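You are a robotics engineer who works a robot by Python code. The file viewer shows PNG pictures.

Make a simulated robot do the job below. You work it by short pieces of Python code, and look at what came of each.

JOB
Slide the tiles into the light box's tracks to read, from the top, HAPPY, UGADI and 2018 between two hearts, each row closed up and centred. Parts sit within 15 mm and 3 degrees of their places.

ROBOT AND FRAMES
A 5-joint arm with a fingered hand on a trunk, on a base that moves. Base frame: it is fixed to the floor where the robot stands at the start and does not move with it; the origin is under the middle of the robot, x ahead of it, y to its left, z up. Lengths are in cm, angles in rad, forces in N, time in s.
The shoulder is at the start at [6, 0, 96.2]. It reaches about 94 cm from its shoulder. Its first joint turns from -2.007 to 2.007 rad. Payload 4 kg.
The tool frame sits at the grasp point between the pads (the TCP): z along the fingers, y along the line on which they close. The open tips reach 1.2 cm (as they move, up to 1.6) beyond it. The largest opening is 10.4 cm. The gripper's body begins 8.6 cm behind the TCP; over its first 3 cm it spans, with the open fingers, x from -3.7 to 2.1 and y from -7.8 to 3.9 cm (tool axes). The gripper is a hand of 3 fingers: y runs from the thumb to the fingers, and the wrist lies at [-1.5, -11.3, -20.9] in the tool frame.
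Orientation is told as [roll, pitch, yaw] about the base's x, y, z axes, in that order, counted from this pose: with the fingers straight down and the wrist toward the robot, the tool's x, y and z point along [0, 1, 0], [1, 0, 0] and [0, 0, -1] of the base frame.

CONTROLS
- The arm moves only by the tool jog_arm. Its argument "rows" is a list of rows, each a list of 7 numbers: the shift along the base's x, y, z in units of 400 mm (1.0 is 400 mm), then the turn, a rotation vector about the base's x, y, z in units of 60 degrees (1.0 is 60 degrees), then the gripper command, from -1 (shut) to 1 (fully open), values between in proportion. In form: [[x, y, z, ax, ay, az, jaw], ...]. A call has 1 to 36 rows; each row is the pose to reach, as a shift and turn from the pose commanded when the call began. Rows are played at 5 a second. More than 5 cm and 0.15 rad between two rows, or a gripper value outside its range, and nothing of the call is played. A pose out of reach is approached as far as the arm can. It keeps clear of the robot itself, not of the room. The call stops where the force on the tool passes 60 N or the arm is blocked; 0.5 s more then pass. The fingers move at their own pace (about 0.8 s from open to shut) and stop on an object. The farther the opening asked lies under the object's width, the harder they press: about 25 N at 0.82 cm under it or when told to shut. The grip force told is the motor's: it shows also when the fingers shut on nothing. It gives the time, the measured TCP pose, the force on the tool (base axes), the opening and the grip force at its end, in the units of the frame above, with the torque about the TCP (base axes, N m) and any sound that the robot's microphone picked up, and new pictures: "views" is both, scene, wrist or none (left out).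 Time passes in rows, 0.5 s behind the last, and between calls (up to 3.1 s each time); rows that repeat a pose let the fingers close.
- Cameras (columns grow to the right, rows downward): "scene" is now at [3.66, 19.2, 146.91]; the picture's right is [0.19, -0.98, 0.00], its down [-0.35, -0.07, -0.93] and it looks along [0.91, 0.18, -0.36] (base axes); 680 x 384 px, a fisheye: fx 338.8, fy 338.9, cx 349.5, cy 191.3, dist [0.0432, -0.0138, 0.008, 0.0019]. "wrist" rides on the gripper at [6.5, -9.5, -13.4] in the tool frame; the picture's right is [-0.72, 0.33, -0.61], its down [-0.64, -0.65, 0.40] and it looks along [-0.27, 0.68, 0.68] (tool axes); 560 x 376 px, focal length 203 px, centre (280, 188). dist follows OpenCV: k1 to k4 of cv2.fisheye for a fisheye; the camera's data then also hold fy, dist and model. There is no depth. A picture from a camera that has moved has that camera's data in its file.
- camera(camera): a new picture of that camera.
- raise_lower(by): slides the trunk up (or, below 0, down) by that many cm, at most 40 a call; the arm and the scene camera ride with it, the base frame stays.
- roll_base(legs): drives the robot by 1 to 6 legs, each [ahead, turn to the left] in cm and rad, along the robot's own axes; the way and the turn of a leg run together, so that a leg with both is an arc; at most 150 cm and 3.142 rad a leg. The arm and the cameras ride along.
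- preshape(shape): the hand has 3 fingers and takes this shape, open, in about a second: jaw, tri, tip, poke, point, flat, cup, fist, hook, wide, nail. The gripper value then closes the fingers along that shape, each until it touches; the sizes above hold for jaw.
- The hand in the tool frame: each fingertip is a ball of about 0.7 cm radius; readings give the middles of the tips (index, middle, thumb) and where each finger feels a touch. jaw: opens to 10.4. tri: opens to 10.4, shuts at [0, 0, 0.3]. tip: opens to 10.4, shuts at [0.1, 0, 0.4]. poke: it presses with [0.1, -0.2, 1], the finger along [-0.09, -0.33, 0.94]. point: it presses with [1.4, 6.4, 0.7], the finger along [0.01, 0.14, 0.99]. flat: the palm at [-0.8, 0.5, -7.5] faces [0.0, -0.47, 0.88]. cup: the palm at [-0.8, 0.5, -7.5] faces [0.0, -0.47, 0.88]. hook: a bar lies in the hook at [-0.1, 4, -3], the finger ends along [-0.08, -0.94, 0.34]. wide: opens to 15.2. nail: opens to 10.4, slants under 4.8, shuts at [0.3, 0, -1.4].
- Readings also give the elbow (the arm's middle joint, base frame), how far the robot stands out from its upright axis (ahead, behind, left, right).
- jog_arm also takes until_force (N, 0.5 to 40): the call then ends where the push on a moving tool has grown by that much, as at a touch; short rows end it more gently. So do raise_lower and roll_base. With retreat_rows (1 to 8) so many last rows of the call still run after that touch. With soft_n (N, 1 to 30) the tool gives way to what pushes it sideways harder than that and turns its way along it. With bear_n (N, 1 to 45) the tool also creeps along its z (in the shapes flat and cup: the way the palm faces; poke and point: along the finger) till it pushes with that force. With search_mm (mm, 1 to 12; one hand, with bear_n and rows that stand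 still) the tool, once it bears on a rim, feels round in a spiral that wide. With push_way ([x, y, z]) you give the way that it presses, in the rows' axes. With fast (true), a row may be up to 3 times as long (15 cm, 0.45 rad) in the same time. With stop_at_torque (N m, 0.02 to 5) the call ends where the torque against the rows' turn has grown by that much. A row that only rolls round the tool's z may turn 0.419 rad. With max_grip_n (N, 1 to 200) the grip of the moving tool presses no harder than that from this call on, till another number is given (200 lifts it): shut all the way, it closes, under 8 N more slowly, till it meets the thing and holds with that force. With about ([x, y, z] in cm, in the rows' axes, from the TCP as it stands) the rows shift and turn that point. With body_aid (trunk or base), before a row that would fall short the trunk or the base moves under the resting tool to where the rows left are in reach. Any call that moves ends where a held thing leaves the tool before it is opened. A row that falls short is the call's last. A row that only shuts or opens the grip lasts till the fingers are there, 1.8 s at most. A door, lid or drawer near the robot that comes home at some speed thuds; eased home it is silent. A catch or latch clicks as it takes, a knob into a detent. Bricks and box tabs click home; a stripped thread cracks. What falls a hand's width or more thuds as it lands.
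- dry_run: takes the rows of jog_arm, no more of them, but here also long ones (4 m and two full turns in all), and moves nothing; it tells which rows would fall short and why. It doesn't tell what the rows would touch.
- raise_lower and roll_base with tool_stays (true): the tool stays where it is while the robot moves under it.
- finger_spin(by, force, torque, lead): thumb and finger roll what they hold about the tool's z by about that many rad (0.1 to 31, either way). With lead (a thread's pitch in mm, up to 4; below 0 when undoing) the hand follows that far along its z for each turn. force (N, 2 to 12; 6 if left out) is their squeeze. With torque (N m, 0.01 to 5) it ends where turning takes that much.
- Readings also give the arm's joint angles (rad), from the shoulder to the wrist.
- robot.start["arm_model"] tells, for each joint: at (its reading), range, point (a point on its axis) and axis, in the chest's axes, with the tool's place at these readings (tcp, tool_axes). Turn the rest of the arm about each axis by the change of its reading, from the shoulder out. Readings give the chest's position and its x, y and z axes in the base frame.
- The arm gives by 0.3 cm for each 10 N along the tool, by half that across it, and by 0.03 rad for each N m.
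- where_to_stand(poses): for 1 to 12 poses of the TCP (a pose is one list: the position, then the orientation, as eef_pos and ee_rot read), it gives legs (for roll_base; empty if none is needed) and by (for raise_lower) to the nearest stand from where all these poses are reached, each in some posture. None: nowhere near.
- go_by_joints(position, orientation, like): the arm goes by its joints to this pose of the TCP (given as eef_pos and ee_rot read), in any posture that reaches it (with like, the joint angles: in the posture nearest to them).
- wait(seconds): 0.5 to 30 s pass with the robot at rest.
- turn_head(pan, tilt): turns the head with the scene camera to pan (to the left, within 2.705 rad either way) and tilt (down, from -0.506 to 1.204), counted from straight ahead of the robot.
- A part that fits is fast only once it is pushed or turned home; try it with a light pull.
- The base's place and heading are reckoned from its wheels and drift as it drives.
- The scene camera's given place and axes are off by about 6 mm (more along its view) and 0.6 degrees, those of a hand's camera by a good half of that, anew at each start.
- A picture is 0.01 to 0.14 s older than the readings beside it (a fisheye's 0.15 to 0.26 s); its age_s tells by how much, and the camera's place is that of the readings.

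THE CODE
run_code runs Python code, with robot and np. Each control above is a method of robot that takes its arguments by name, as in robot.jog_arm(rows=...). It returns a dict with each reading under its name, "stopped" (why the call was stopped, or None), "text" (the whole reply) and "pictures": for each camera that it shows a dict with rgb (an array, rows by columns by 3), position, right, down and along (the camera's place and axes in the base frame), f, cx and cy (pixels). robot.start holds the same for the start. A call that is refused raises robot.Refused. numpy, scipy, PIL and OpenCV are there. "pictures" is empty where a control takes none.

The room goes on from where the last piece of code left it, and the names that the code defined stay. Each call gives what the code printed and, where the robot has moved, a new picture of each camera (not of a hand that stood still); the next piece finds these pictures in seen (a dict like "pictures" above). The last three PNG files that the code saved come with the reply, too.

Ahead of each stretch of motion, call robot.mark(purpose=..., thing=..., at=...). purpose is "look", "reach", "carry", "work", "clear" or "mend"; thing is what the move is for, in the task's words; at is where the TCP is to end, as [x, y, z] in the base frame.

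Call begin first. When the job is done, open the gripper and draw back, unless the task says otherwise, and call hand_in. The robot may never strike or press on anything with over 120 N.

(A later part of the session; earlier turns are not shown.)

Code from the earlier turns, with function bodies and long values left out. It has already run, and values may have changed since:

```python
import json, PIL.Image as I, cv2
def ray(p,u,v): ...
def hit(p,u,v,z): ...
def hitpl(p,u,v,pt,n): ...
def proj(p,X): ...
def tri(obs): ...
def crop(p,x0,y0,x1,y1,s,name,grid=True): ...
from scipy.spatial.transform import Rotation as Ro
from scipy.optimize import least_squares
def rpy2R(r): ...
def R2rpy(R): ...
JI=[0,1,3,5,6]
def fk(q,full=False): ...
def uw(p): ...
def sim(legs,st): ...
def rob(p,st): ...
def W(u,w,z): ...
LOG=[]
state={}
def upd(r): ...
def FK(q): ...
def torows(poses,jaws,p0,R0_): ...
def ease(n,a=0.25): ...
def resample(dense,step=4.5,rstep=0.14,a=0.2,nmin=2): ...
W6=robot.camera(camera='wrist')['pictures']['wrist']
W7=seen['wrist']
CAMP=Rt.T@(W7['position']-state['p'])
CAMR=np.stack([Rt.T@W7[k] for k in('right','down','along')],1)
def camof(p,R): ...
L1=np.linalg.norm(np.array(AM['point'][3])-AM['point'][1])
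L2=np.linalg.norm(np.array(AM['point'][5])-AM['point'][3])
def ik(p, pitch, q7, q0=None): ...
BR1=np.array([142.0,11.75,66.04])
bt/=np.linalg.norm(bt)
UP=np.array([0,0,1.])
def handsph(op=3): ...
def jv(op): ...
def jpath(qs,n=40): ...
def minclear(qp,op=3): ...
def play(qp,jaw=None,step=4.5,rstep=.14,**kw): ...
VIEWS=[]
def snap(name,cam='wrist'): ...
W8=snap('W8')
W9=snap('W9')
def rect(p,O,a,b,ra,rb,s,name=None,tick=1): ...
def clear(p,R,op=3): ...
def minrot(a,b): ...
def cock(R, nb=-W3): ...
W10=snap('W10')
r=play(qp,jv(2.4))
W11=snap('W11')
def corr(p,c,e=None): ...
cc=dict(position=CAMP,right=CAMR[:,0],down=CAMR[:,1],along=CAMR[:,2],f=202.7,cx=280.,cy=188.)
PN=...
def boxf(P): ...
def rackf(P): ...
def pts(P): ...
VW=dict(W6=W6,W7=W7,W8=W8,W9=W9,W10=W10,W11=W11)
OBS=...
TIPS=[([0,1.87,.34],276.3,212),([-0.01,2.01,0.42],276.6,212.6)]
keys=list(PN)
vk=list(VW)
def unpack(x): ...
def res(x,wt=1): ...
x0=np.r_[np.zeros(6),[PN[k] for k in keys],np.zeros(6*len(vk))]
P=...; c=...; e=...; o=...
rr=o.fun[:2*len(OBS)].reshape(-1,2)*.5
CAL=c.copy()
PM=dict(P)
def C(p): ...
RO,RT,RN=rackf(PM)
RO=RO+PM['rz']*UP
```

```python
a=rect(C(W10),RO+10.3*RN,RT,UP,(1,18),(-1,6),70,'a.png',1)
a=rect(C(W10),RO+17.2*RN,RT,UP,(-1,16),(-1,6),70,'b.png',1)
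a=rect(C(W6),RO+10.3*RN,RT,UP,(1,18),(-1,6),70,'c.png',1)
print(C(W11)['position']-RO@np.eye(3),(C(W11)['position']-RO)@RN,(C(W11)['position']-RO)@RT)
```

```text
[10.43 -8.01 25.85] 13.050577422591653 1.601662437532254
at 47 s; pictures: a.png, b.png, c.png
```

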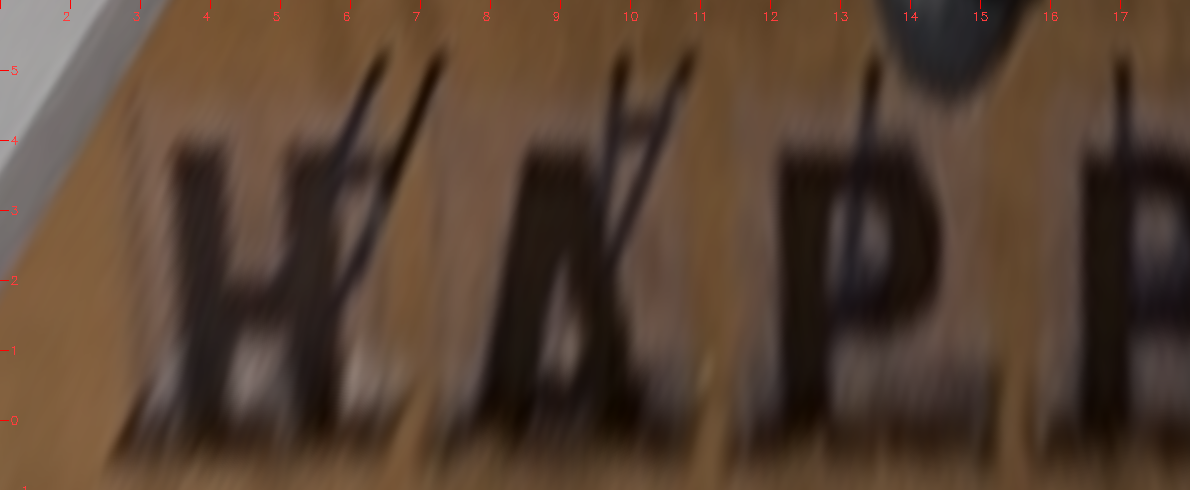

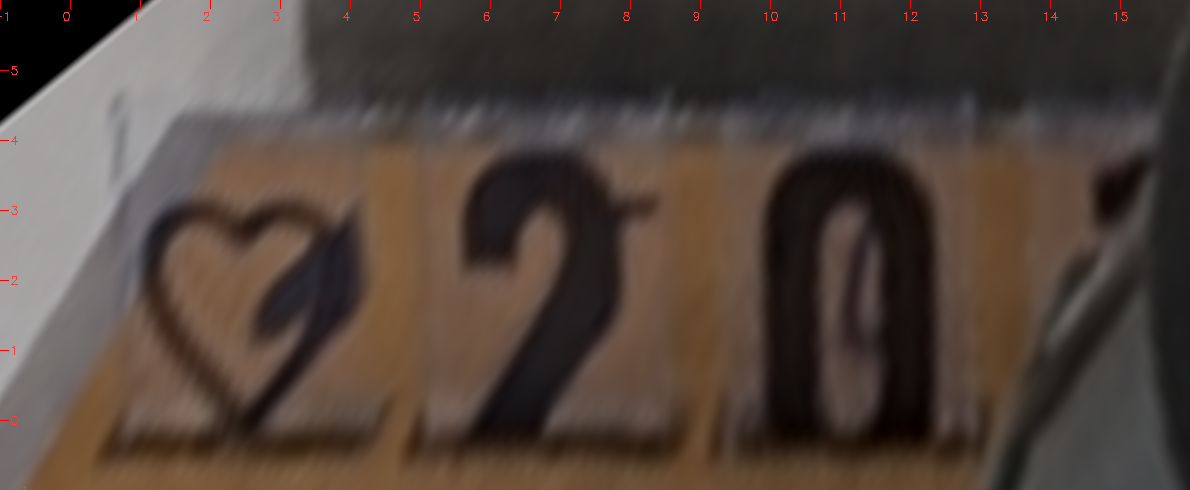

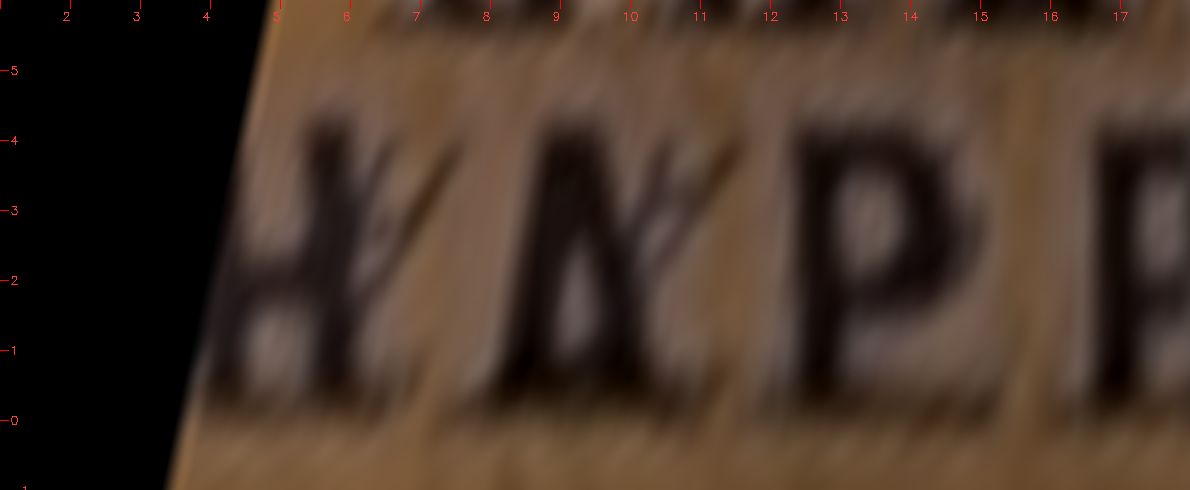

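```python
for L in LOG[-9:]:
    q=np.array(L['joint angles'])[JI];p,R=fk(q);cR=np.array(L['chest axes']).T;p=np.array(L['chest position'])+cR@p;R=cR@R
    print(L['time'],q,np.array(L['eef_pos'])-p,Ro.from_matrix(rpy2R(L['ee_rot'])@R.T).as_rotvec().round(4)*1000,L['opening'],L['fingertips'])
print(r['text'])
```

```text
25.7 [-0.2   0.35  1.85  0.3   0.01] [-0.04  0.06 -0.15] [ 0.5  2.  -1.2] 10.4 [[0.58, 5.84, 0.25], [-1.13, 5.9, 0.41], [-0.05, -5.95, 0.22]]
30.6 [-0.2   0.35  1.85  0.3   0.01] [ 0.05  0.02 -0.03] [-1.6  1.2 -1.9] 10.4 [[0.58, 5.84, 0.25], [-1.13, 5.9, 0.41], [-0.05, -5.95, 0.22]]
33.0 [-0.2   0.35  1.85  0.3   0.01] [ 0.02  0.02 -0.02] [-1.7  1.1  0.8] 10.4 [[0.58, 5.84, 0.25], [-1.13, 5.9, 0.41], [-0.05, -5.95, 0.22]]
34.0 [-0.2   0.35  1.85  0.3   0.01] [ 0.02 -0.1  -0.06] [-1.7  1.2 -1.2] 9.82 [[-0.05, 5.81, 0.22], [-0.87, -0.26, -4.52], [0.01, -5.91, 0.13]]
35.3 [-0.2   0.35  1.85  0.3   0.01] [ 0.02 -0.09  0.03] [ 0.2 -0.1 -1.2] 9.78 [[-0.05, 5.81, 0.22], [-0.91, -0.37, -4.76], [0.01, -6.01, 0.22]]
37.2 [-0.17  0.84  1.26  0.4   0.6 ] [ 0.23 -0.09  0.15] [ 0.2 -0.4 -1.3] 3.2 [[0.0, 1.87, 0.34], [-0.91, -0.37, -4.76], [-0.02, -2.62, 0.34]]
39.0 [-0.15  1.17  0.98  0.41  1.35] [ 0.01 -0.02  0.  ] [-0.9 -1.3 -0.9] 3.09 [[0.02, 2.23, 0.38], [-0.91, -0.37, -4.76], [-0.04, -2.23, 0.27]]
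44.1 [ 0.04  0.83  1.17  1.11 -1.41] [ 0.04  0.02 -0.05] [ 0.6 -1.2 -0.2] 3.09 [[0.02, 2.23, 0.38], [-0.91, -0.37, -4.76], [-0.04, -2.23, 0.27]]
47.0 [ 0.24  0.97  1.    1.48 -2.85] [-0.11  0.05 -0.19] [ 0.8  3.9 -1.7] 2.55 [[-0.01, 2.01, 0.42], [-0.91, -0.37, -4.76], [0.0, -2.01, 0.37]]
time: 47.0
eef_pos: [109.63, -17.83, 63.45]
ee_rot: [0.095, 0.345, 2.308]
force: [0.2, -0.5, 0.2]
torque: [0.02, 0.0, 0.0]
opening: 2.55
finger_force: 0.0
shape: tip
fingertips: [[-0.01, 2.01, 0.42], [-0.91, -0.37, -4.76], [0.0, -2.01, 0.37]]
joint angles: [0.243, 0.97, 0.0, 1.002, 0.0, 1.478, -2.852]
elbow: [86.33, 0.79, 97.54]
joints allow a turn about the tool's z of: [0.0, 0.0]
trunk travel left (down, up): [-32.5, 66.5]
robot x, y, heading: [55.93, 19.5, -0.345]
stands out: [73.9, 28.6, 32.6, 32.6]
chest position: [55.62, 19.39, 81.25]
chest axes: [[0.9412, -0.338, 0.0], [0.338, 0.9412, -0.0001], [0.0, 0.0001, 1.0]]
head pan, tilt: [-0.101, 0.75]
stops so far: 1
at 47 s; pictures: none, as the robot has not moved
```

```python
CH=(state['cp'].copy(),state['cR'].copy())
def FK(q):
    p,R=fk(q);return CH[0]+CH[1]@p,CH[1]@R
def ikpose(p,R,q0):
    o=least_squares(lambda q:np.r_[FK(q)[0]-p,30*Ro.from_matrix(FK(q)[1]@R.T).as_rotvec()],q0);return o.x
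def resync():
    state['qc']=ikpose(state['p'],state['R'],state['q'])
resync();print(state['qc'])
TRK=[]
def send(poses,jaws,qend,**kw):
    p0,R0_=FK(state['qc'])
    rows=torows(poses,jaws,p0,R0_)
    tr0=state['cp'][2]
    r=upd(robot.jog_arm(rows=rows,**kw));state['jaw']=float(jaws[-1])
    pe,Re=FK(qend);ep=state['p']-pe;er=Ro.from_matrix(state['R']@Re.T).as_rotvec()
    if r['stopped']: resync()
    else: state['qc']=np.array(qend);TRK.append((qend,ep,er))
    extra=[l for l in r['text'].split('\n') if l.split(':')[0] not in('time','eef_pos','ee_rot','force','torque','opening','finger_force','shape','fingertips','joint angles','elbow',"joints allow a turn about the tool's z of",'trunk travel left (down, up)','robot x, y, heading','stands out','chest position','chest axes','head pan, tilt','stops so far')]
    print(len(rows),'rows t',r['time'],'| err',ep,(er*1000).round(0),'F',r['force'],'T',r['torque'],'op',r['opening'],'grip',r['finger_force'],'chest',r['chest position'][2],extra)
    return r
def play(qp,jaw=None,step=4.5,rstep=.14,jf=(0,.67),hold=0,pre=0,**kw):
    dense=[FK(q) for q in qp];poses,fr=resample(dense,step,rstep)
    j0=state['jaw'];j1=j0 if jaw is None else jaw
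    jaws=list(j0+(j1-j0)*np.clip((fr-jf[0])/(jf[1]-jf[0]),0,1))
    poses=[dense[0]]*pre+poses+[poses[-1]]*hold;jaws=[j1]*pre+jaws+[j1]*hold
    return send(poses,jaws,qp[-1],**kw)
def ik(p,pitch,q7,q0=None):
    # closed form: wrist centre from the TCP, iterating on the first joint
    pl=CH[1].T@(np.array(p)-CH[0]);q1=-np.arctan2(pl[1],pl[0]-6)
    for _ in range(8):
        pt,R,pts_=fk([q1,1,1,pitch-2,q7],True);wr=pl+(pts_[3]-pt);q1=-np.arctan2(wr[1],wr[0]-6)
    d=np.hypot(wr[0]-6,wr[1]);h=wr[2]-.01;D=np.hypot(d,h);c_=(D*D-L1*L1-L2*L2)/(2*L1*L2)
    b=np.arccos(np.clip(c_,-1,1));a=np.arctan2(d,h)-np.arctan2(L2*np.sin(b),L1+L2*np.cos(b))
    q2=a-A0;q4=b+B0
    q=np.array([q1,q2,q4,pitch-q2-q4,q7])
    return q,np.linalg.norm(FK(q)[0]-p)
_p=fk([0,0,0,0,0],True)[2];A0=np.arctan2(*(_p[2]-_p[1])[[0,2]]);B0=A0-np.arctan2(*(_p[3]-_p[2])[[0,2]])
print(A0,B0,ik(FK(state['qc'])[0],state['qc'][1:4].sum(),state['qc'][4]))
def par(q): return np.r_[FK(q)[0],q[1:4].sum(),q[4]]
def cpath(ws,n=25,smooth=True):
    ws=np.array([par(state['qc'])]+[np.r_[w] for w in ws])
    d=np.r_[0,np.cumsum([max(np.linalg.norm(a[:3]-b[:3])/4.5,np.linalg.norm(a[3:]-b[3:])/.14,.02) for a,b in zip(ws[:-1],ws[1:])])]
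    ts=np.concatenate([np.linspace(a,b,n,endpoint=False) for a,b in zip(d[:-1],d[1:])]+[[d[-1]]])
    if smooth and len(ws)>2:
        from scipy.interpolate import PchipInterpolator
        X=PchipInterpolator(d,ws)(ts)
    else: X=np.stack([np.interp(ts,d,ws[:,i]) for i in range(5)],1)
    out=[ik(x[:3],x[3],x[4]) for x in X];e=max(o[1] for o in out)
    assert e<0.08,('unreachable',e)
    return [o[0] for o in out]
PIN=np.array([0,0,.4])
def at(pinch,pitch,q7,off=PIN):
    p=np.array(pinch,float)
    for _ in range(4):
        q,e=ik(p,pitch,q7);p=pinch-FK(q)[1]@off
    return np.r_[p,pitch,q7]
def K(t,n,h): return RO+t*RT+n*RN+h*UP
TW=3.55
gp=K(4.85+TW/2-0.65,10.3,4.7-1.1)
w=at(gp,3.45,-2.9);print(w,cock(FK(ik(w[:3],*w[3:])[0])[1],-RN))
w1=w+np.r_[0,0,2.6,0,0]
qp=cpath([w1]);print(minclear(qp,1.8))
robot.mark(purpose='reach',thing='tile H',at=[float(x) for x in w[:3]])
r=play(qp,jv(1.7),step=2.0)
W12=snap('W12');print(r['fingertips'])
def draw(p,segs,box,s,name,pts=()):
    x0,y0,x1,y1=box
    im=cv2.resize(p['rgb'][y0:y1,x0:x1],None,fx=s,fy=s,interpolation=cv2.INTER_CUBIC)
    f=lambda X:tuple(int(round(v*16)) for v in (proj(p,X)[0]-[x0-.5,y0-.5])*s-.5)
    for a,b,col in segs: cv2.line(im,f(a),f(b),col,1,cv2.LINE_AA,4)
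    for a,col in pts: cv2.circle(im,f(a),48,col,1,cv2.LINE_AA,4)
    if name:I.fromarray(im).save(name)
    return im
def quad(P4,col): return [(P4[i],P4[(i+1)%4],col) for i in range(4)]
def racktile(t,n): return [K(t-TW/2,n,0),K(t+TW/2,n,0),K(t+TW/2,n,4.7),K(t-TW/2,n,4.7)]
a=draw(C(W12),[],(205,180,305,280),7,None)
b=draw(C(W12),quad(racktile(4.85,10.3),(0,255,0))+quad(racktile(4.85,13.75),(0,255,0)),(205,180,305,280),7,None,[(gp,(255,0,0))]+[(state['p']+state['R']@t,(0,255,255)) for t in np.array(r['fingertips'])[[0,2]]])
I.fromarray(np.hstack([a,b])).save('a.png')
```

```text
[ 0.24  0.97  1.01  1.48 -2.85]
0.10953655532358487 0.21477393585778537 (array([ 0.24,  0.97,  1.  ,  1.48, -2.85]), np.float64(0.008144397214284503))
[109.97 -18.85  57.68   3.45  -2.9 ] [19.83 19.76 -1.55  4.72]
{'box': 37.5, 'wall': 1.1, 'table': 0.4, 'idol': 28.9}
3 rows t 48.1 | err [-0.12  0.07 -0.05] [ 1.  3. -3.] F [-0.5, 0.6, 0.6] T [0.04, 0.01, -0.01] op 1.49 grip 0.1 chest 81.25 []
[[0.14, 0.78, 0.26], [-0.94, -0.47, -4.88], [0.11, -0.95, 0.12]]
at 48 s; pictures: scene, wrist, a.png
```

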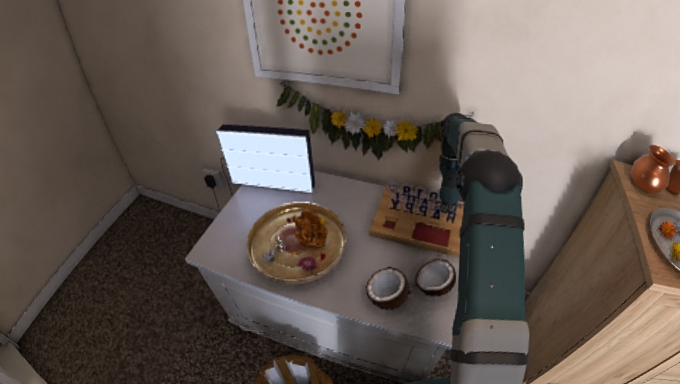

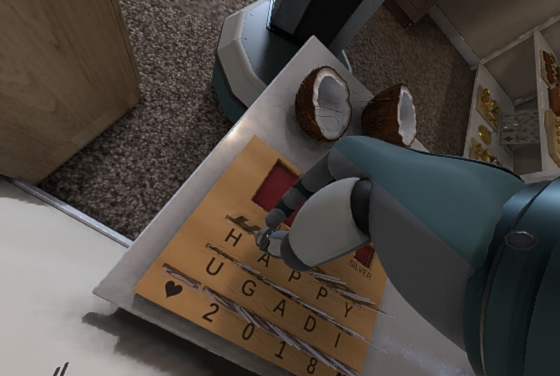

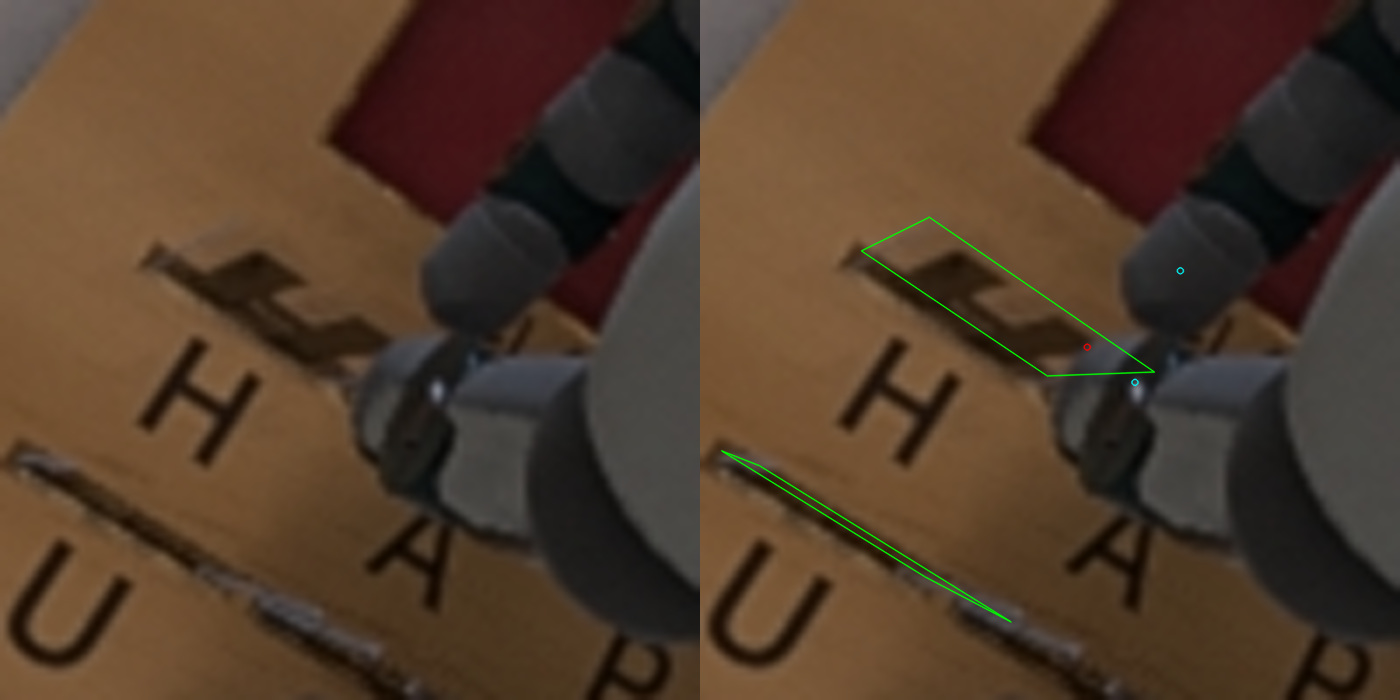

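```python
r=robot.camera(camera='wrist');print(r['text'])
p=r['pictures']['wrist']
a=draw(C(p),[],(205,180,305,280),7,None);b=draw(C(W12),[],(205,180,305,280),7,None)
I.fromarray(np.hstack([b,a])).save('a.png')
print(state['jaw'])
```

```text
taken
-0.6730769230769231
at 48 s; pictures: a.png
```

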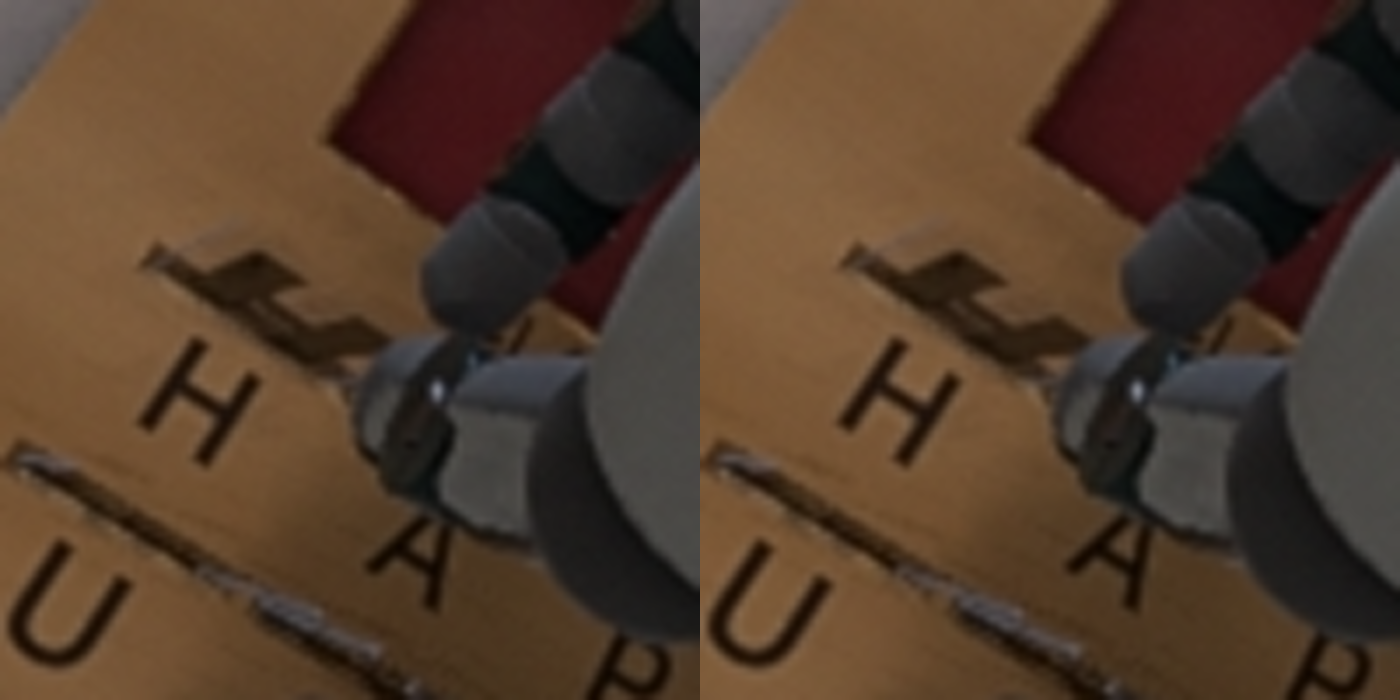

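```python
def snap(name,cam='wrist'):
    r=robot.camera(camera=cam);p=dict(r['pictures'][cam]);p['name']=name;p['tp']=state['p'].copy();p['tR']=state['R'].copy();p['q']=state['q'].copy();p['qc']=state['qc'].copy();p['tips']=np.array(state['r']['fingertips']);VIEWS.append(p);return p
W12['qc']=state['qc'].copy()
def Cc(p):
    o=corr(camof(*FK(p['qc'])),CAL);o['rgb']=p['rgb'];return o
def gray(im): return cv2.cvtColor(im,cv2.COLOR_RGB2GRAY).astype(np.float32)
def hp(g,s): return cv2.GaussianBlur(g,(0,0),s*.06)-cv2.GaussianBlur(g,(0,0),s*.6)
def rackoff(cam,t,n,s=40):
    # label in front of slot (t,n), matched against the rectified reference view
    ref=hp(gray(rect(C(W11),RO,RT,RN,(t-1.2,t+1.2),(n+.55,n+2.4),s)),s)
    im=hp(gray(rect(cam,RO,RT,RN,(t-1.9,t+1.9),(n-.15,n+3.1),s)),s)
    m=cv2.matchTemplate(im,ref,cv2.TM_CCOEFF_NORMED);_,v,_,(x,y)=cv2.minMaxLoc(m)
    return round(x/s-.7,3),round(.7-y/s,3),round(v,2)
for t,n in [(4.9,10.3),(4.9,13.75),(9.2,13.75),(13.5,13.75),(17.8,13.75),(2.75,17.2)]: print(t,n,rackoff(C(W12),t,n),rackoff(Cc(W12),t,n))
```

```text
4.9 10.3 (0.0, 0.125, 0.99) (-0.025, -0.05, 0.99)
4.9 13.75 (0.0, 0.1, 0.99) (0.0, -0.05, 0.99)
9.2 13.75 (0.0, 0.1, 0.97) (0.025, -0.075, 0.98)
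13.5 13.75 (-0.025, 0.075, 0.98) (0.05, -0.1, 0.98)
17.8 13.75 (-0.05, 0.075, 0.99) (0.05, -0.125, 0.99)
2.75 17.2 (0.025, 0.075, 0.98) (0.025, -0.05, 0.98)
at 48 s; pictures: none, as the robot has not moved
```

```python
for p in VIEWS:
    M=p['tR'].T@np.stack([p['right'],p['down'],p['along']],1)
    print(p['name'],(p['tR'].T@(p['position']-p['tp'])).round(3).tolist(),(Ro.from_matrix(M@CAMR.T).as_rotvec()*1000).round(1),np.abs(M.T@M-np.eye(3)).max())
print(CAMP.tolist(),CAMR.T.round(4).tolist())
print(W12['position'].tolist(),camof(*FK(W12['qc']))['position'].tolist())
```

```text
W8 [6.261, -9.636, -13.267] [1.3 0.8 1. ] 0.00021556999999994275
W9 [6.542, -9.419, -13.342] [ 3.3 -0.8  1.6] 9.213999999994093e-05
W10 [6.452, -9.568, -13.357] [ 1.9 -0.   2.4] 8.950999999968179e-05
W11 [6.485, -9.646, -13.47] [ 0.9 -2.9  4.4] 0.00011228999999987851
W12 [6.477, -9.619, -13.227] [ 2.9 -2.2  1.2] 9.262999999991042e-05
[6.541523422464224, -9.422754507898619, -13.422852483627604] [[-0.7189, 0.3264, -0.6137], [-0.6415, -0.6513, 0.4053], [-0.2674, 0.6852, 0.6776]]
[109.02, -25.75, 76.35] [108.90694849908863, -25.656147622377794, 76.53148650313969]
at 48 s; pictures: none, as the robot has not moved
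```

```python
_M=[p['tR'].T@np.stack([p['right'],p['down'],p['along']],1) for p in VIEWS]
CAMP=np.mean([p['tR'].T@(p['position']-p['tp']) for p in VIEWS]+[CAMP],0);CAMR=Ro.from_matrix(_M+[CAMR]).mean().as_matrix()
cc=dict(position=CAMP,right=CAMR[:,0],down=CAMR[:,1],along=CAMR[:,2],f=202.7,cx=280.,cy=188.)
print(rackoff(Cc(W12),4.9,10.3))
gp=K(4.85+TW/2-0.65,10.38,4.7-1.1)
w=at(gp,3.45,-2.9)
r=play(cpath([w]),jv(2.4),step=1.0,pre=2)
W13=snap('W13');print(r['fingertips'])
print(rackoff(Cc(W13),4.9,10.3),rackoff(C(W13),4.9,10.3))
a=draw(Cc(W13),[],(215,180,315,280),7,None)
b=draw(Cc(W13),quad(racktile(4.85,10.38),(0,255,0)),(215,180,315,280),7,None,[(gp,(255,0,0))]+[(FK(state['qc'])[0]+FK(state['qc'])[1]@t,(0,255,255)) for t in np.array(r['fingertips'])[[0,2]]])
I.fromarray(np.hstack([a,b])).save('a.png')
```

```text
(0.075, 0.15, 0.99)
6 rows t 50.0 | err [-0.11  0.03  0.06] [ 1.  3. -3.] F [-0.3, 0.6, -0.2] T [-0.01, -0.02, -0.04] op 2.21 grip 0.1 chest 81.25 []
[[0.02, 1.77, 0.38], [-0.89, -0.41, -4.7], [0.06, -2.07, 0.41]]
(0.05, 0.225, 0.98) (-0.025, 0.025, 0.98)
at 50 s; pictures: scene, wrist, a.png
```

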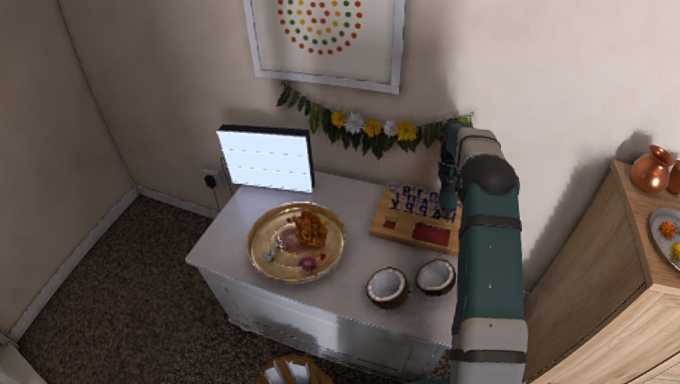

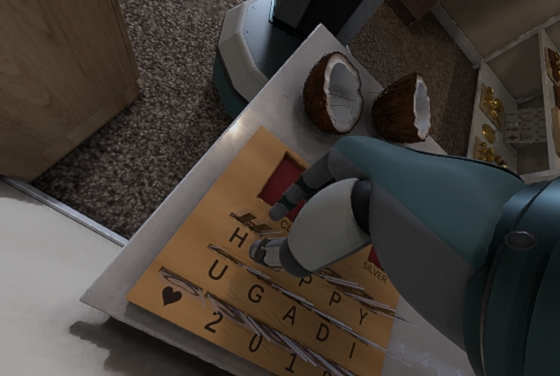

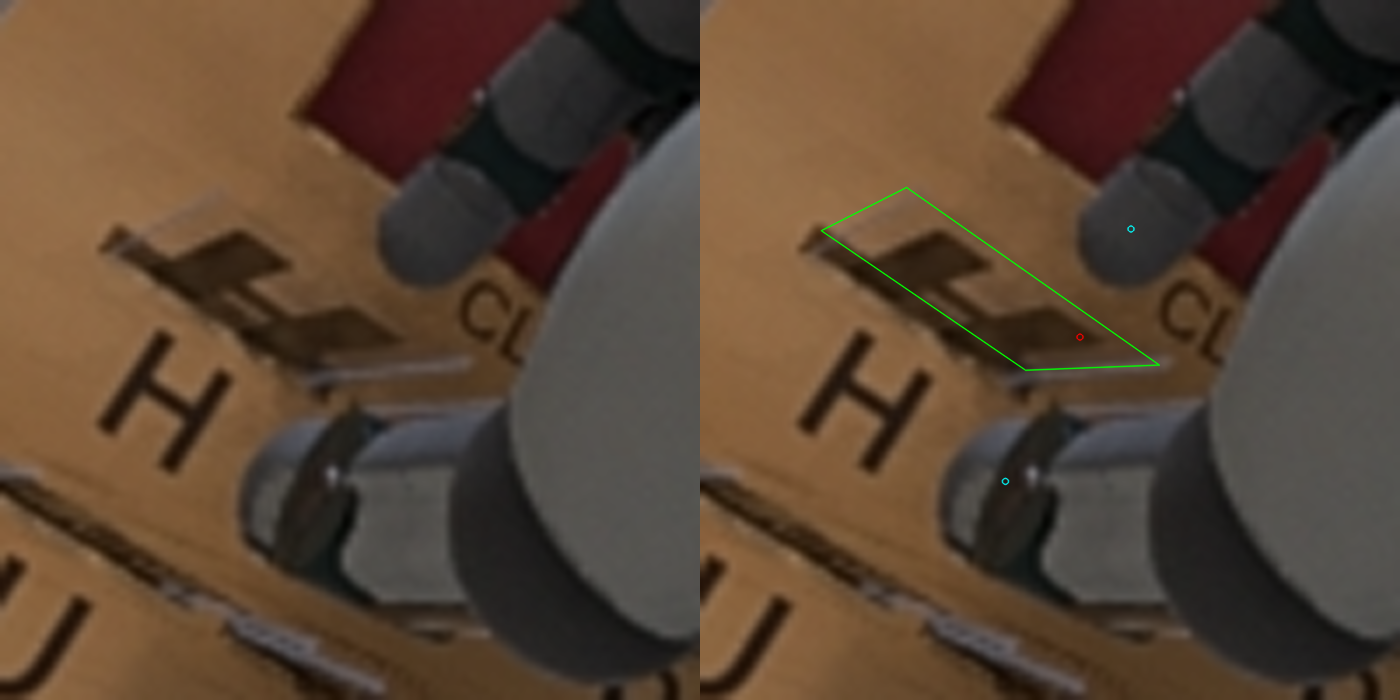

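```python
def grip(j,n=1,**kw):
    P_=FK(state['qc']);return send([P_]*n,[j]*n,state['qc'],**kw)
r=grip(-1,2,max_grip_n=8)
print(r['text'])
W14=snap('W14')
print(rackoff(Cc(W14),4.9,10.3),rackoff(Cc(W14),9.2,13.75),rackoff(Cc(W13),9.2,13.75))
a=draw(Cc(W14),[],(215,180,315,280),7,None)
b=draw(Cc(W14),quad(racktile(4.85,10.38),(0,255,0)),(215,180,315,280),7,None,[(gp,(255,0,0))]+[(FK(state['qc'])[0]+FK(state['qc'])[1]@t,(0,255,255)) for t in np.array(r['fingertips'])[[0,2]]])
I.fromarray(np.hstack([a,b])).save('a.png')
```

```text
2 rows t 52.1 | err [-0.13  0.02  0.09] [ 1.  3. -3.] F [-0.1, 1.0, 0.8] T [0.04, 0.0, -0.03] op 0.03 grip 8.2 chest 81.25 ['mean force: [-0.26, 0.08, 0.05]', 'touch: [[0.16, 0.4, 0.46], -, [0.09, -0.01, 0.13]]']
time: 52.1
eef_pos: [109.9, -18.89, 57.76]
ee_rot: [0.079, 0.342, 2.333]
force: [-0.1, 1.0, 0.8]
mean force: [-0.26, 0.08, 0.05]
torque: [0.04, 0.0, -0.03]
opening: 0.03
finger_force: 8.2
shape: tip
fingertips: [[0.19, 0.74, 0.37], [-0.92, -0.24, -5.38], [0.0, -0.53, 0.24]]
touch: [[0.16, 0.4, 0.46], -, [0.09, -0.01, 0.13]]
joint angles: [0.258, 1.075, 0.0, 0.976, 0.0, 1.403, -2.899]
elbow: [87.42, -0.35, 94.02]
joints allow a turn about the tool's z of: [0.0, 0.0]
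trunk travel left (down, up): [-32.5, 66.5]
robot x, y, heading: [55.93, 19.5, -0.345]
stands out: [74.3, 28.6, 32.6, 32.6]
chest position: [55.62, 19.39, 81.25]
chest axes: [[0.9412, -0.338, 0.0], [0.338, 0.9412, 0.0], [0.0001, 0.0, 1.0]]
head pan, tilt: [-0.101, 0.75]
stops so far: 1
(0.05, 0.25, 0.98) (0.05, 0.2, 0.98) (0.025, 0.175, 0.98)
at 52 s; pictures: scene, wrist, a.png
```

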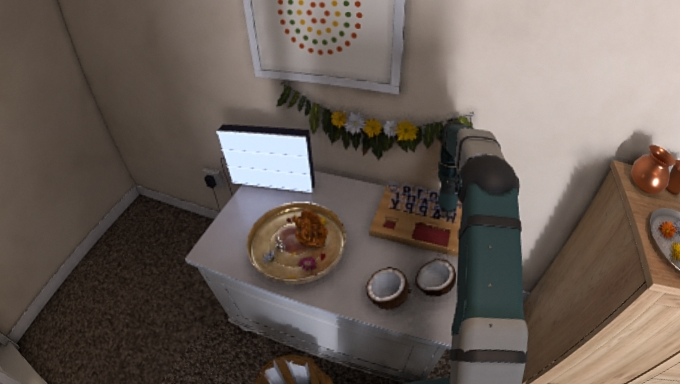

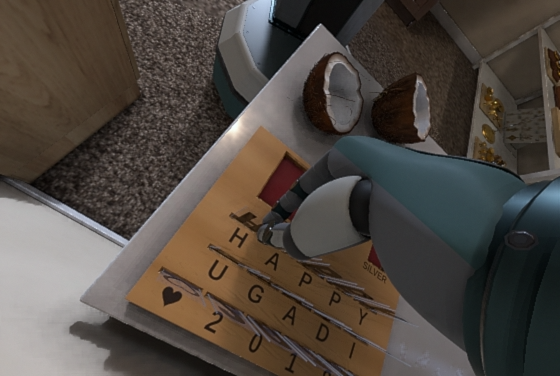

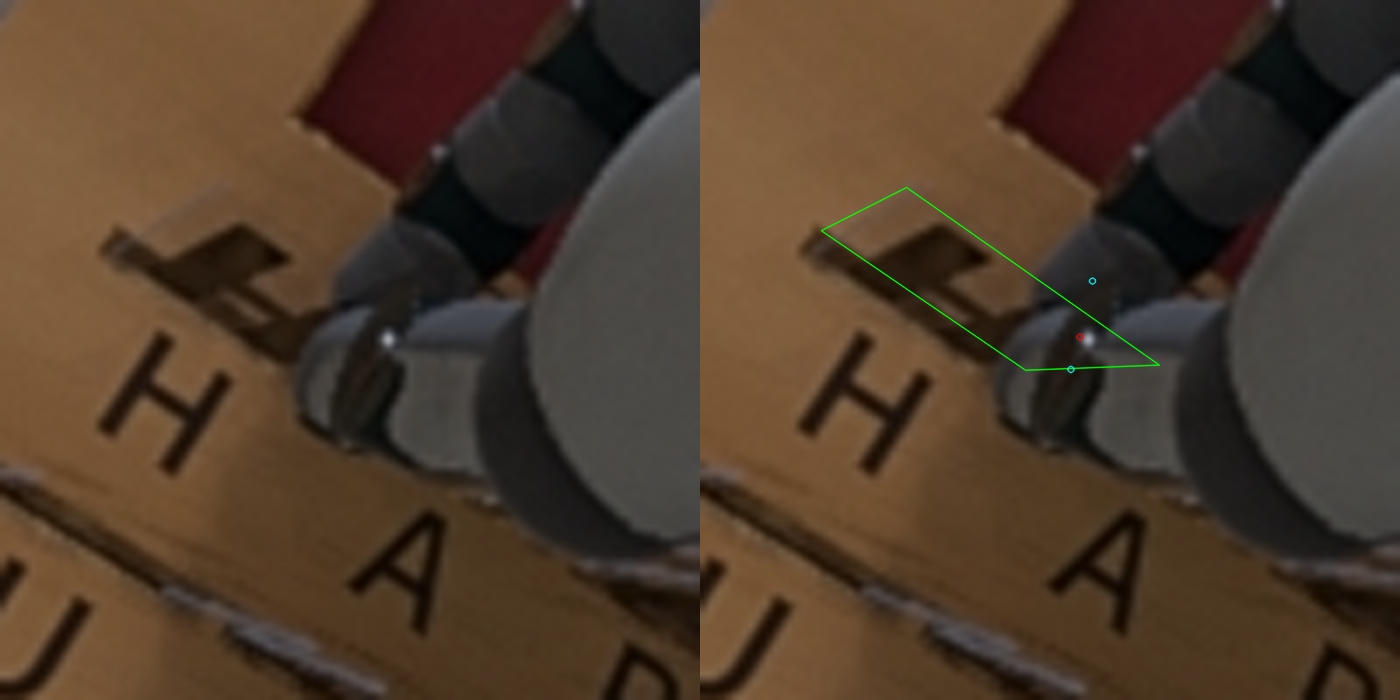

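```python
w=par(state['qc'])
def sh(w,v,dp=0,dq=0): return np.r_[w[:3]+v,w[3]+dp,w[4]+dq]
robot.mark(purpose='carry',thing='tile H',at=[float(x) for x in BR1+[0,0,6]])
qp=cpath([sh(w,1.15*UP),sh(w,1.45*UP-.6*RN),sh(w,1.65*UP-1.6*RN),sh(w,3.5*UP-2.6*RN)])
r=play(qp,step=.55)
print(r['fingertips'])
W15=snap('W15')
a=draw(Cc(W15),[],(195,170,315,290),9,'a.png')
```

```text
12 rows t 54.9 | err [ 0.05 -0.05  0.11] [ 0.  1. -2.] F [-0.8, -0.1, 0.3] T [-0.01, 0.04, 0.04] op 0.04 grip 7.9 chest 81.25 ['touch: [[0.11, 0.17, 0.34], -, [0.2, 0.14, 0.34]]']
[[0.08, 0.68, 0.39], [-0.91, -0.15, -5.85], [0.0, -0.53, 0.24]]
at 55 s; pictures: scene, wrist, a.png
```

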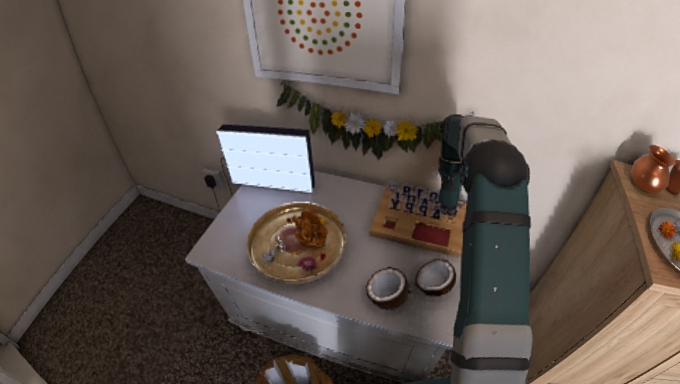

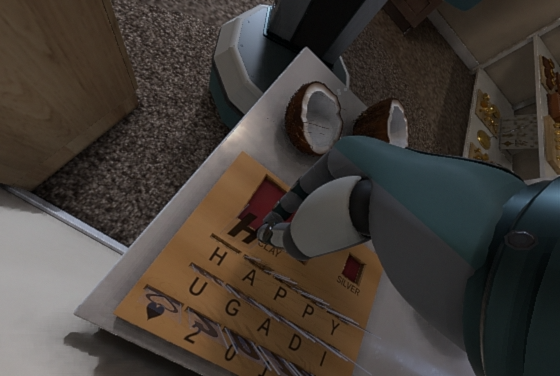

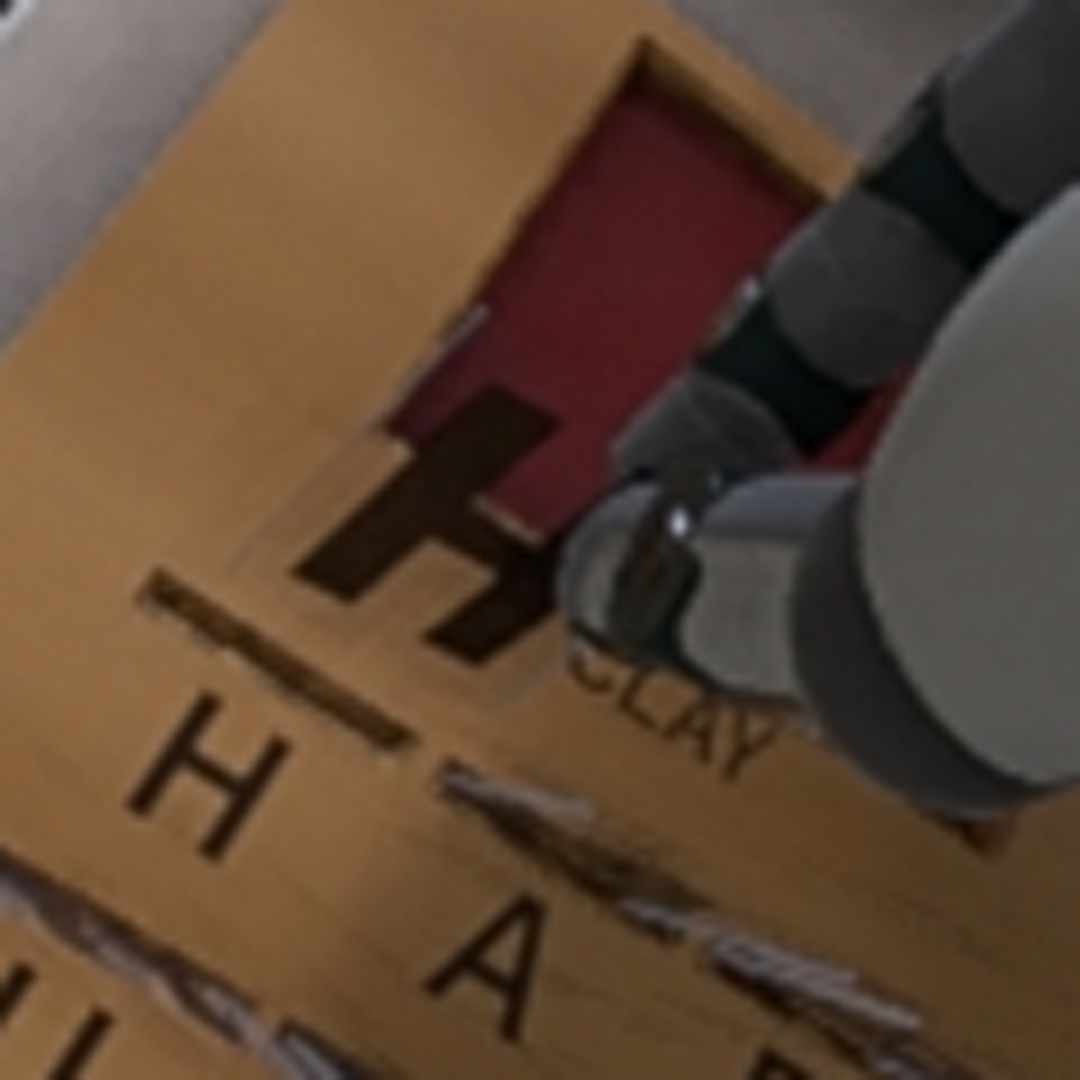

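```python
def hc(p):
    o=corr(cc,CAL);o['rgb']=p['rgb'];return o
PT=np.array([.12,.11,.34])
def tframe(ax,az,phi):
    # tile axes in the tool frame: left, back normal, down.  ax,az: lean of the normal toward x and z
    m=np.array([np.tan(ax),1,np.tan(az)]);m/=np.linalg.norm(m);Q=minrot(np.array([0,1.,0]),m)
    left=Q@np.array([np.cos(phi),0,np.sin(phi)]);dn=Q@np.array([-np.sin(phi),0,np.cos(phi)]);return left,m,dn
ims=[]
for ax,az in [(0,0),(4,7),(0,7)]:
    l,m,d=tframe(np.radians(ax),np.radians(az),0)
    print(ax,az,[np.array([(X-PT)@l,(X-PT)@d]) for X in [hitpl(hc(W15),*q,PT,m) for q in [(249,203.5),(219.7,233.5),(249,248.8),(249.3,212.2),(227,233.3),(246.8,243.5)]]])
    ims.append(rect(hc(W15),PT,-l,-d,(-4,2),(-7,2),75,'t.png',1));ims[-1]=np.array(I.open('t.png'))
I.fromarray(np.hstack(ims)).save('a.png')
import os;os.remove('t.png')
crop(W15,210,195,275,258,16,'b.png')
```

```text
0 0 [array([ 2.62, -0.64]), array([1.74, 6.7 ]), array([-1.5 ,  5.48]), array([1.98, 0.26]), array([1.33, 5.67]), array([-0.77,  4.85])]
4 7 [array([ 2.65, -0.76]), array([2.1 , 5.09]), array([-1.11,  4.55]), array([2.05, 0.05]), array([1.67, 4.38]), array([-0.44,  3.98])]
0 7 [array([ 2.6 , -0.55]), array([2.02, 5.33]), array([-1.07,  4.42]), array([1.99, 0.22]), array([1.6 , 4.56]), array([-0.44,  3.94])]
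at 55 s; pictures: a.png, b.png
```

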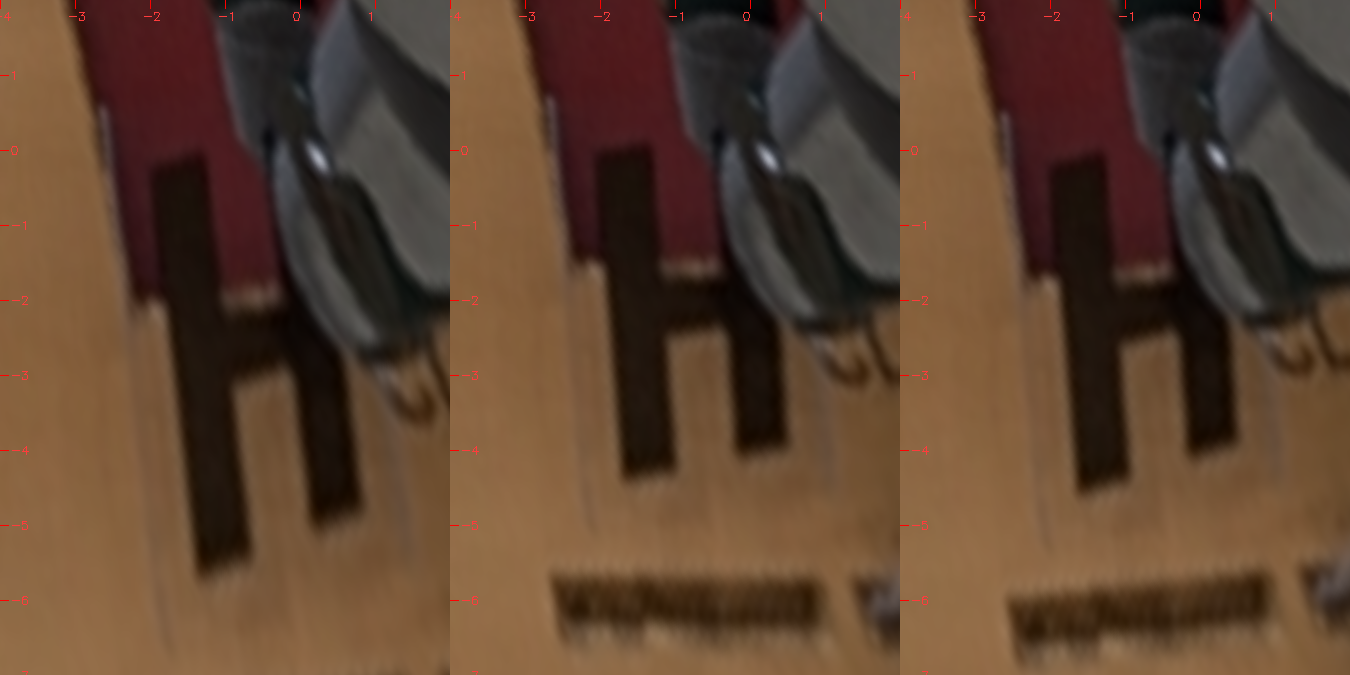

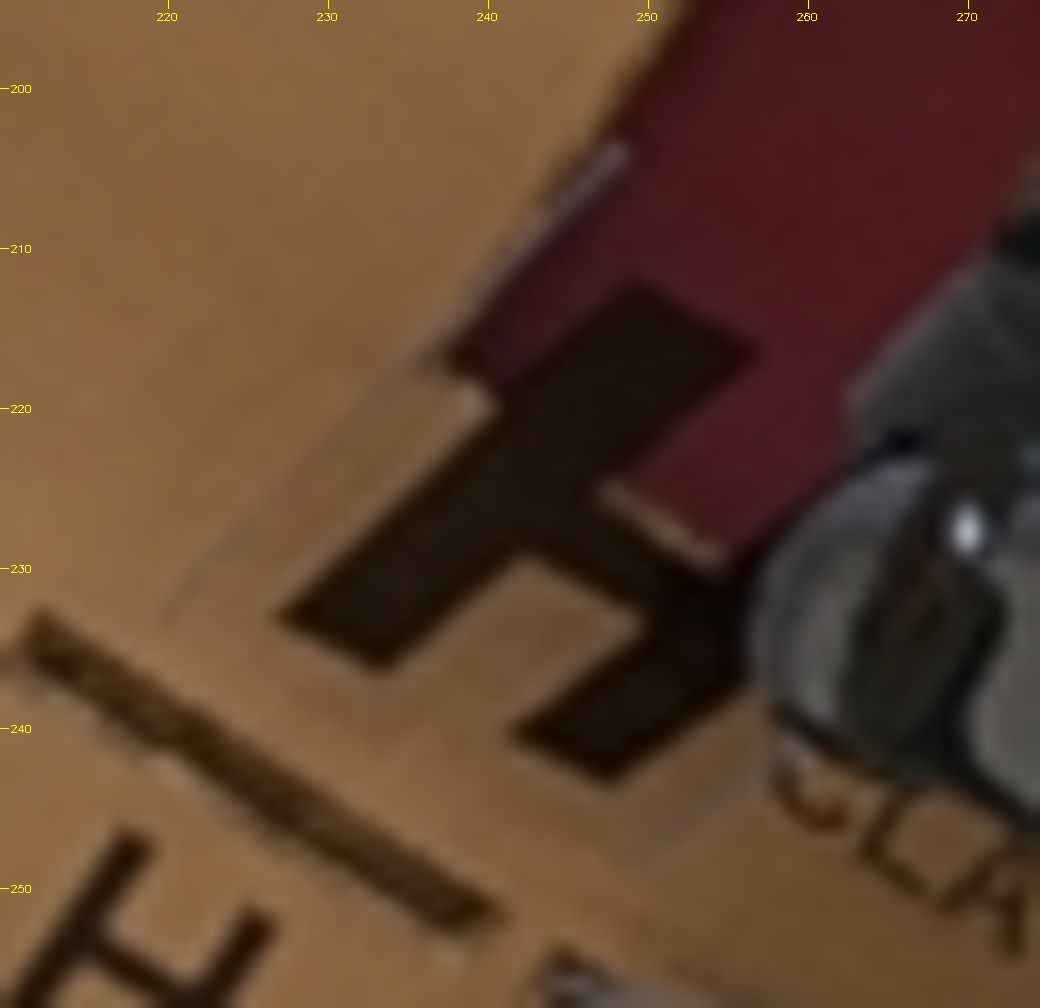

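```python
TH=6.7
BO,BT,BN=boxf(PM)
def B(t,n,z): return BO+t*BT+n*BN+z*UP
def Bi(X): d=np.array(X)-BO;return np.stack([d@BT,d@BN,d@UP],-1)
FLOOR=[PM['z1']+.15,PM['z2']+.15,2*PM['z2']-PM['z1']+.15]
def tpt(T,x,y,dn=0.):
    # point of the tile in the tool frame: x from leading edge (to the right), y from top edge (down)
    l,m,d=tframe(*T[:3]);return PT+(T[3]-x)*l+(y-T[4])*d+dn*m
def tcorn(T): return dict(TL=tpt(T,0,0),BL=tpt(T,0,TH),BR=tpt(T,TW,TH),TR=tpt(T,TW,0))
def tfit(cam,obs,T0,sig=None):
    def f(T):
        c_={k:proj(cam,v)[0] for k,v in tcorn(T).items()};o=[]
        for nm,u,v in obs:
            if nm in c_: o+=list(c_[nm]-[u,v])
            else:
                a,b=[c_[k] for k in dict(L=('TL','BL'),R=('TR','BR'),Bo=('BL','BR'),To=('TL','TR'))[nm]];e=(b-a)/np.linalg.norm(b-a);o.append(e[0]*(v-a[1])-e[1]*(u-a[0]))
        return np.r_[o,(T-T0)/(np.array([.2,.2,.5,1,1]) if sig is None else sig)*.3]
    o=least_squares(f,T0);return o.x,o.fun[:-5]
def ts(T): return 'ax %.1f az %.1f phi %.1f a %.2f b %.2f'%(*np.degrees(T[:3]),*T[3:])
T,e=tfit(hc(W15),[('TL',248.7,203.4),('BL',219.5,233.5),('BR',249,248.8),('L',234,218),('R',256,244)],np.array([.05,.05,.1,2.7,.8]));print(ts(T),e)
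def tworld(T,q):
    p,R=FK(q);l,m,d=[R@v for v in tframe(*T[:3])]
    eps=np.arctan2(d@BT,-d[2]);yaw=np.arcsin(-(l@BN));pit=np.arcsin(d@BN)
    return np.array([eps,yaw,pit]),{k:Bi(p+R@v) for k,v in tcorn(T).items()},Bi(p+R@PT)
def solve(T,ptile,target,eps=None,yaw=None,pit=0,w0=(2.5,.6)):
    # hand pose that puts the tool-frame point ptile at target (box frame); two of eps,yaw,pit are set (deg)
    want=[eps,yaw,pit]
    def f(x):
        w=at(B(*target),x[0],x[1],ptile);q,e=ik(w[:3],*w[3:]);a=tworld(T,q)[0]
        return [a[i]-np.radians(want[i]) for i in range(3) if want[i] is not None]
    x=least_squares(f,w0).x;return at(B(*target),x[0],x[1],ptile)
def show(T,w):
    q,e=ik(w[:3],*w[3:]);a,c_,pn=tworld(T,q)
    print('q',q,'e %.2f'%e,'eps,yaw,pit',np.degrees(a).round(1),'pinch',pn,'TL',c_['TL'],'BL',c_['BL'],'BR',c_['BR'])
for row in range(3):
  for tt,nn in [(-5.5,1.5),(-2.7,1.5),(-2.7,-.1),(-.8,-.1)]:
    show(T,solve(T,PT,(tt,nn,FLOOR[row]+TH-T[4]),yaw=0))
```

```text
ax 6.8 az 2.6 phi 5.9 a 2.63 b 1.27 [-0.07  0.08 -0.63 -0.39  0.4   0.02  0.03  0.47]
q [-0.16  0.94  0.98  0.45  0.72] e 0.01 eps,yaw,pit [21.4  0.  -0. ] pinch [-5.49  1.51 71.19] TL [-3.5   1.51 73.34] BL [-1.06  1.51 67.1 ] BR [-4.36  1.51 65.8 ]
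q [-0.19  0.99  0.9   0.47  0.76] e 0.01 eps,yaw,pit [23.3  0.  -0. ] pinch [-2.69  1.51 71.19] TL [-0.78  1.51 73.4 ] BL [ 1.88  1.51 67.25] BR [-1.38  1.51 65.84]
q [-0.2   0.93  1.02  0.41  0.77] e 0.01 eps,yaw,pit [23.9  0.  -0. ] pinch [-2.69 -0.09 71.19] TL [-0.8  -0.09 73.42] BL [ 1.91 -0.09 67.29] BR [-1.33 -0.09 65.86]
q [-0.22  0.96  0.97  0.41  0.8 ] e 0.01 eps,yaw,pit [25.2 -0.  -0. ] pinch [-0.79 -0.09 71.19] TL [ 1.05 -0.09 73.46] BL [ 3.91 -0.09 67.4 ] BR [ 0.69 -0.09 65.89]
q [-0.16  1.03  1.02  0.33  0.72] e 0.01 eps,yaw,pit [21.4  0.  -0. ] pinch [-5.49  1.51 64.14] TL [-3.5   1.51 66.28] BL [-1.06  1.51 60.05] BR [-4.36  1.51 58.75]
q [-0.19  1.08  0.94  0.34  0.76] e 0.01 eps,yaw,pit [23.3  0.  -0. ] pinch [-2.69  1.51 64.14] TL [-0.78  1.51 66.35] BL [ 1.88  1.51 60.2 ] BR [-1.38  1.51 58.79]
q [-0.2   1.02  1.06  0.28  0.77] e 0.01 eps,yaw,pit [23.9  0.  -0. ] pinch [-2.69 -0.09 64.14] TL [-0.8  -0.09 66.37] BL [ 1.92 -0.09 60.24] BR [-1.33 -0.09 58.8 ]
q [-0.22  1.05  1.01  0.29  0.8 ] e 0.01 eps,yaw,pit [25.2  0.   0. ] pinch [-0.79 -0.09 64.14] TL [ 1.05 -0.09 66.41] BL [ 3.91 -0.09 60.35] BR [ 0.69 -0.09 58.84]
q [-0.16  1.15  1.    0.22  0.72] e 0.01 eps,yaw,pit [21.4  0.  -0. ] pinch [-5.49  1.51 57.08] TL [-3.5   1.51 59.23] BL [-1.06  1.51 52.99] BR [-4.36  1.51 51.69]
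q [-0.19  1.19  0.92  0.24  0.76] e 0.01 eps,yaw,pit [23.3  0.  -0. ] pinch [-2.69  1.51 57.08] TL [-0.78  1.51 59.29] BL [ 1.88  1.51 53.14] BR [-1.38  1.51 51.74]
q [-0.2   1.14  1.04  0.18  0.77] e 0.01 eps,yaw,pit [23.9  0.  -0. ] pinch [-2.69 -0.09 57.08] TL [-0.8  -0.09 59.31] BL [ 1.92 -0.09 53.19] BR [-1.33 -0.09 51.75]
q [-0.22  1.17  0.98  0.19  0.8 ] e 0.01 eps,yaw,pit [25.2  0.   0. ] pinch [-0.79 -0.09 57.08] TL [ 1.05 -0.09 59.36] BL [ 3.91 -0.09 53.29] BR [ 0.69 -0.09 51.78]
at 55 s; pictures: none, as the robot has not moved
```

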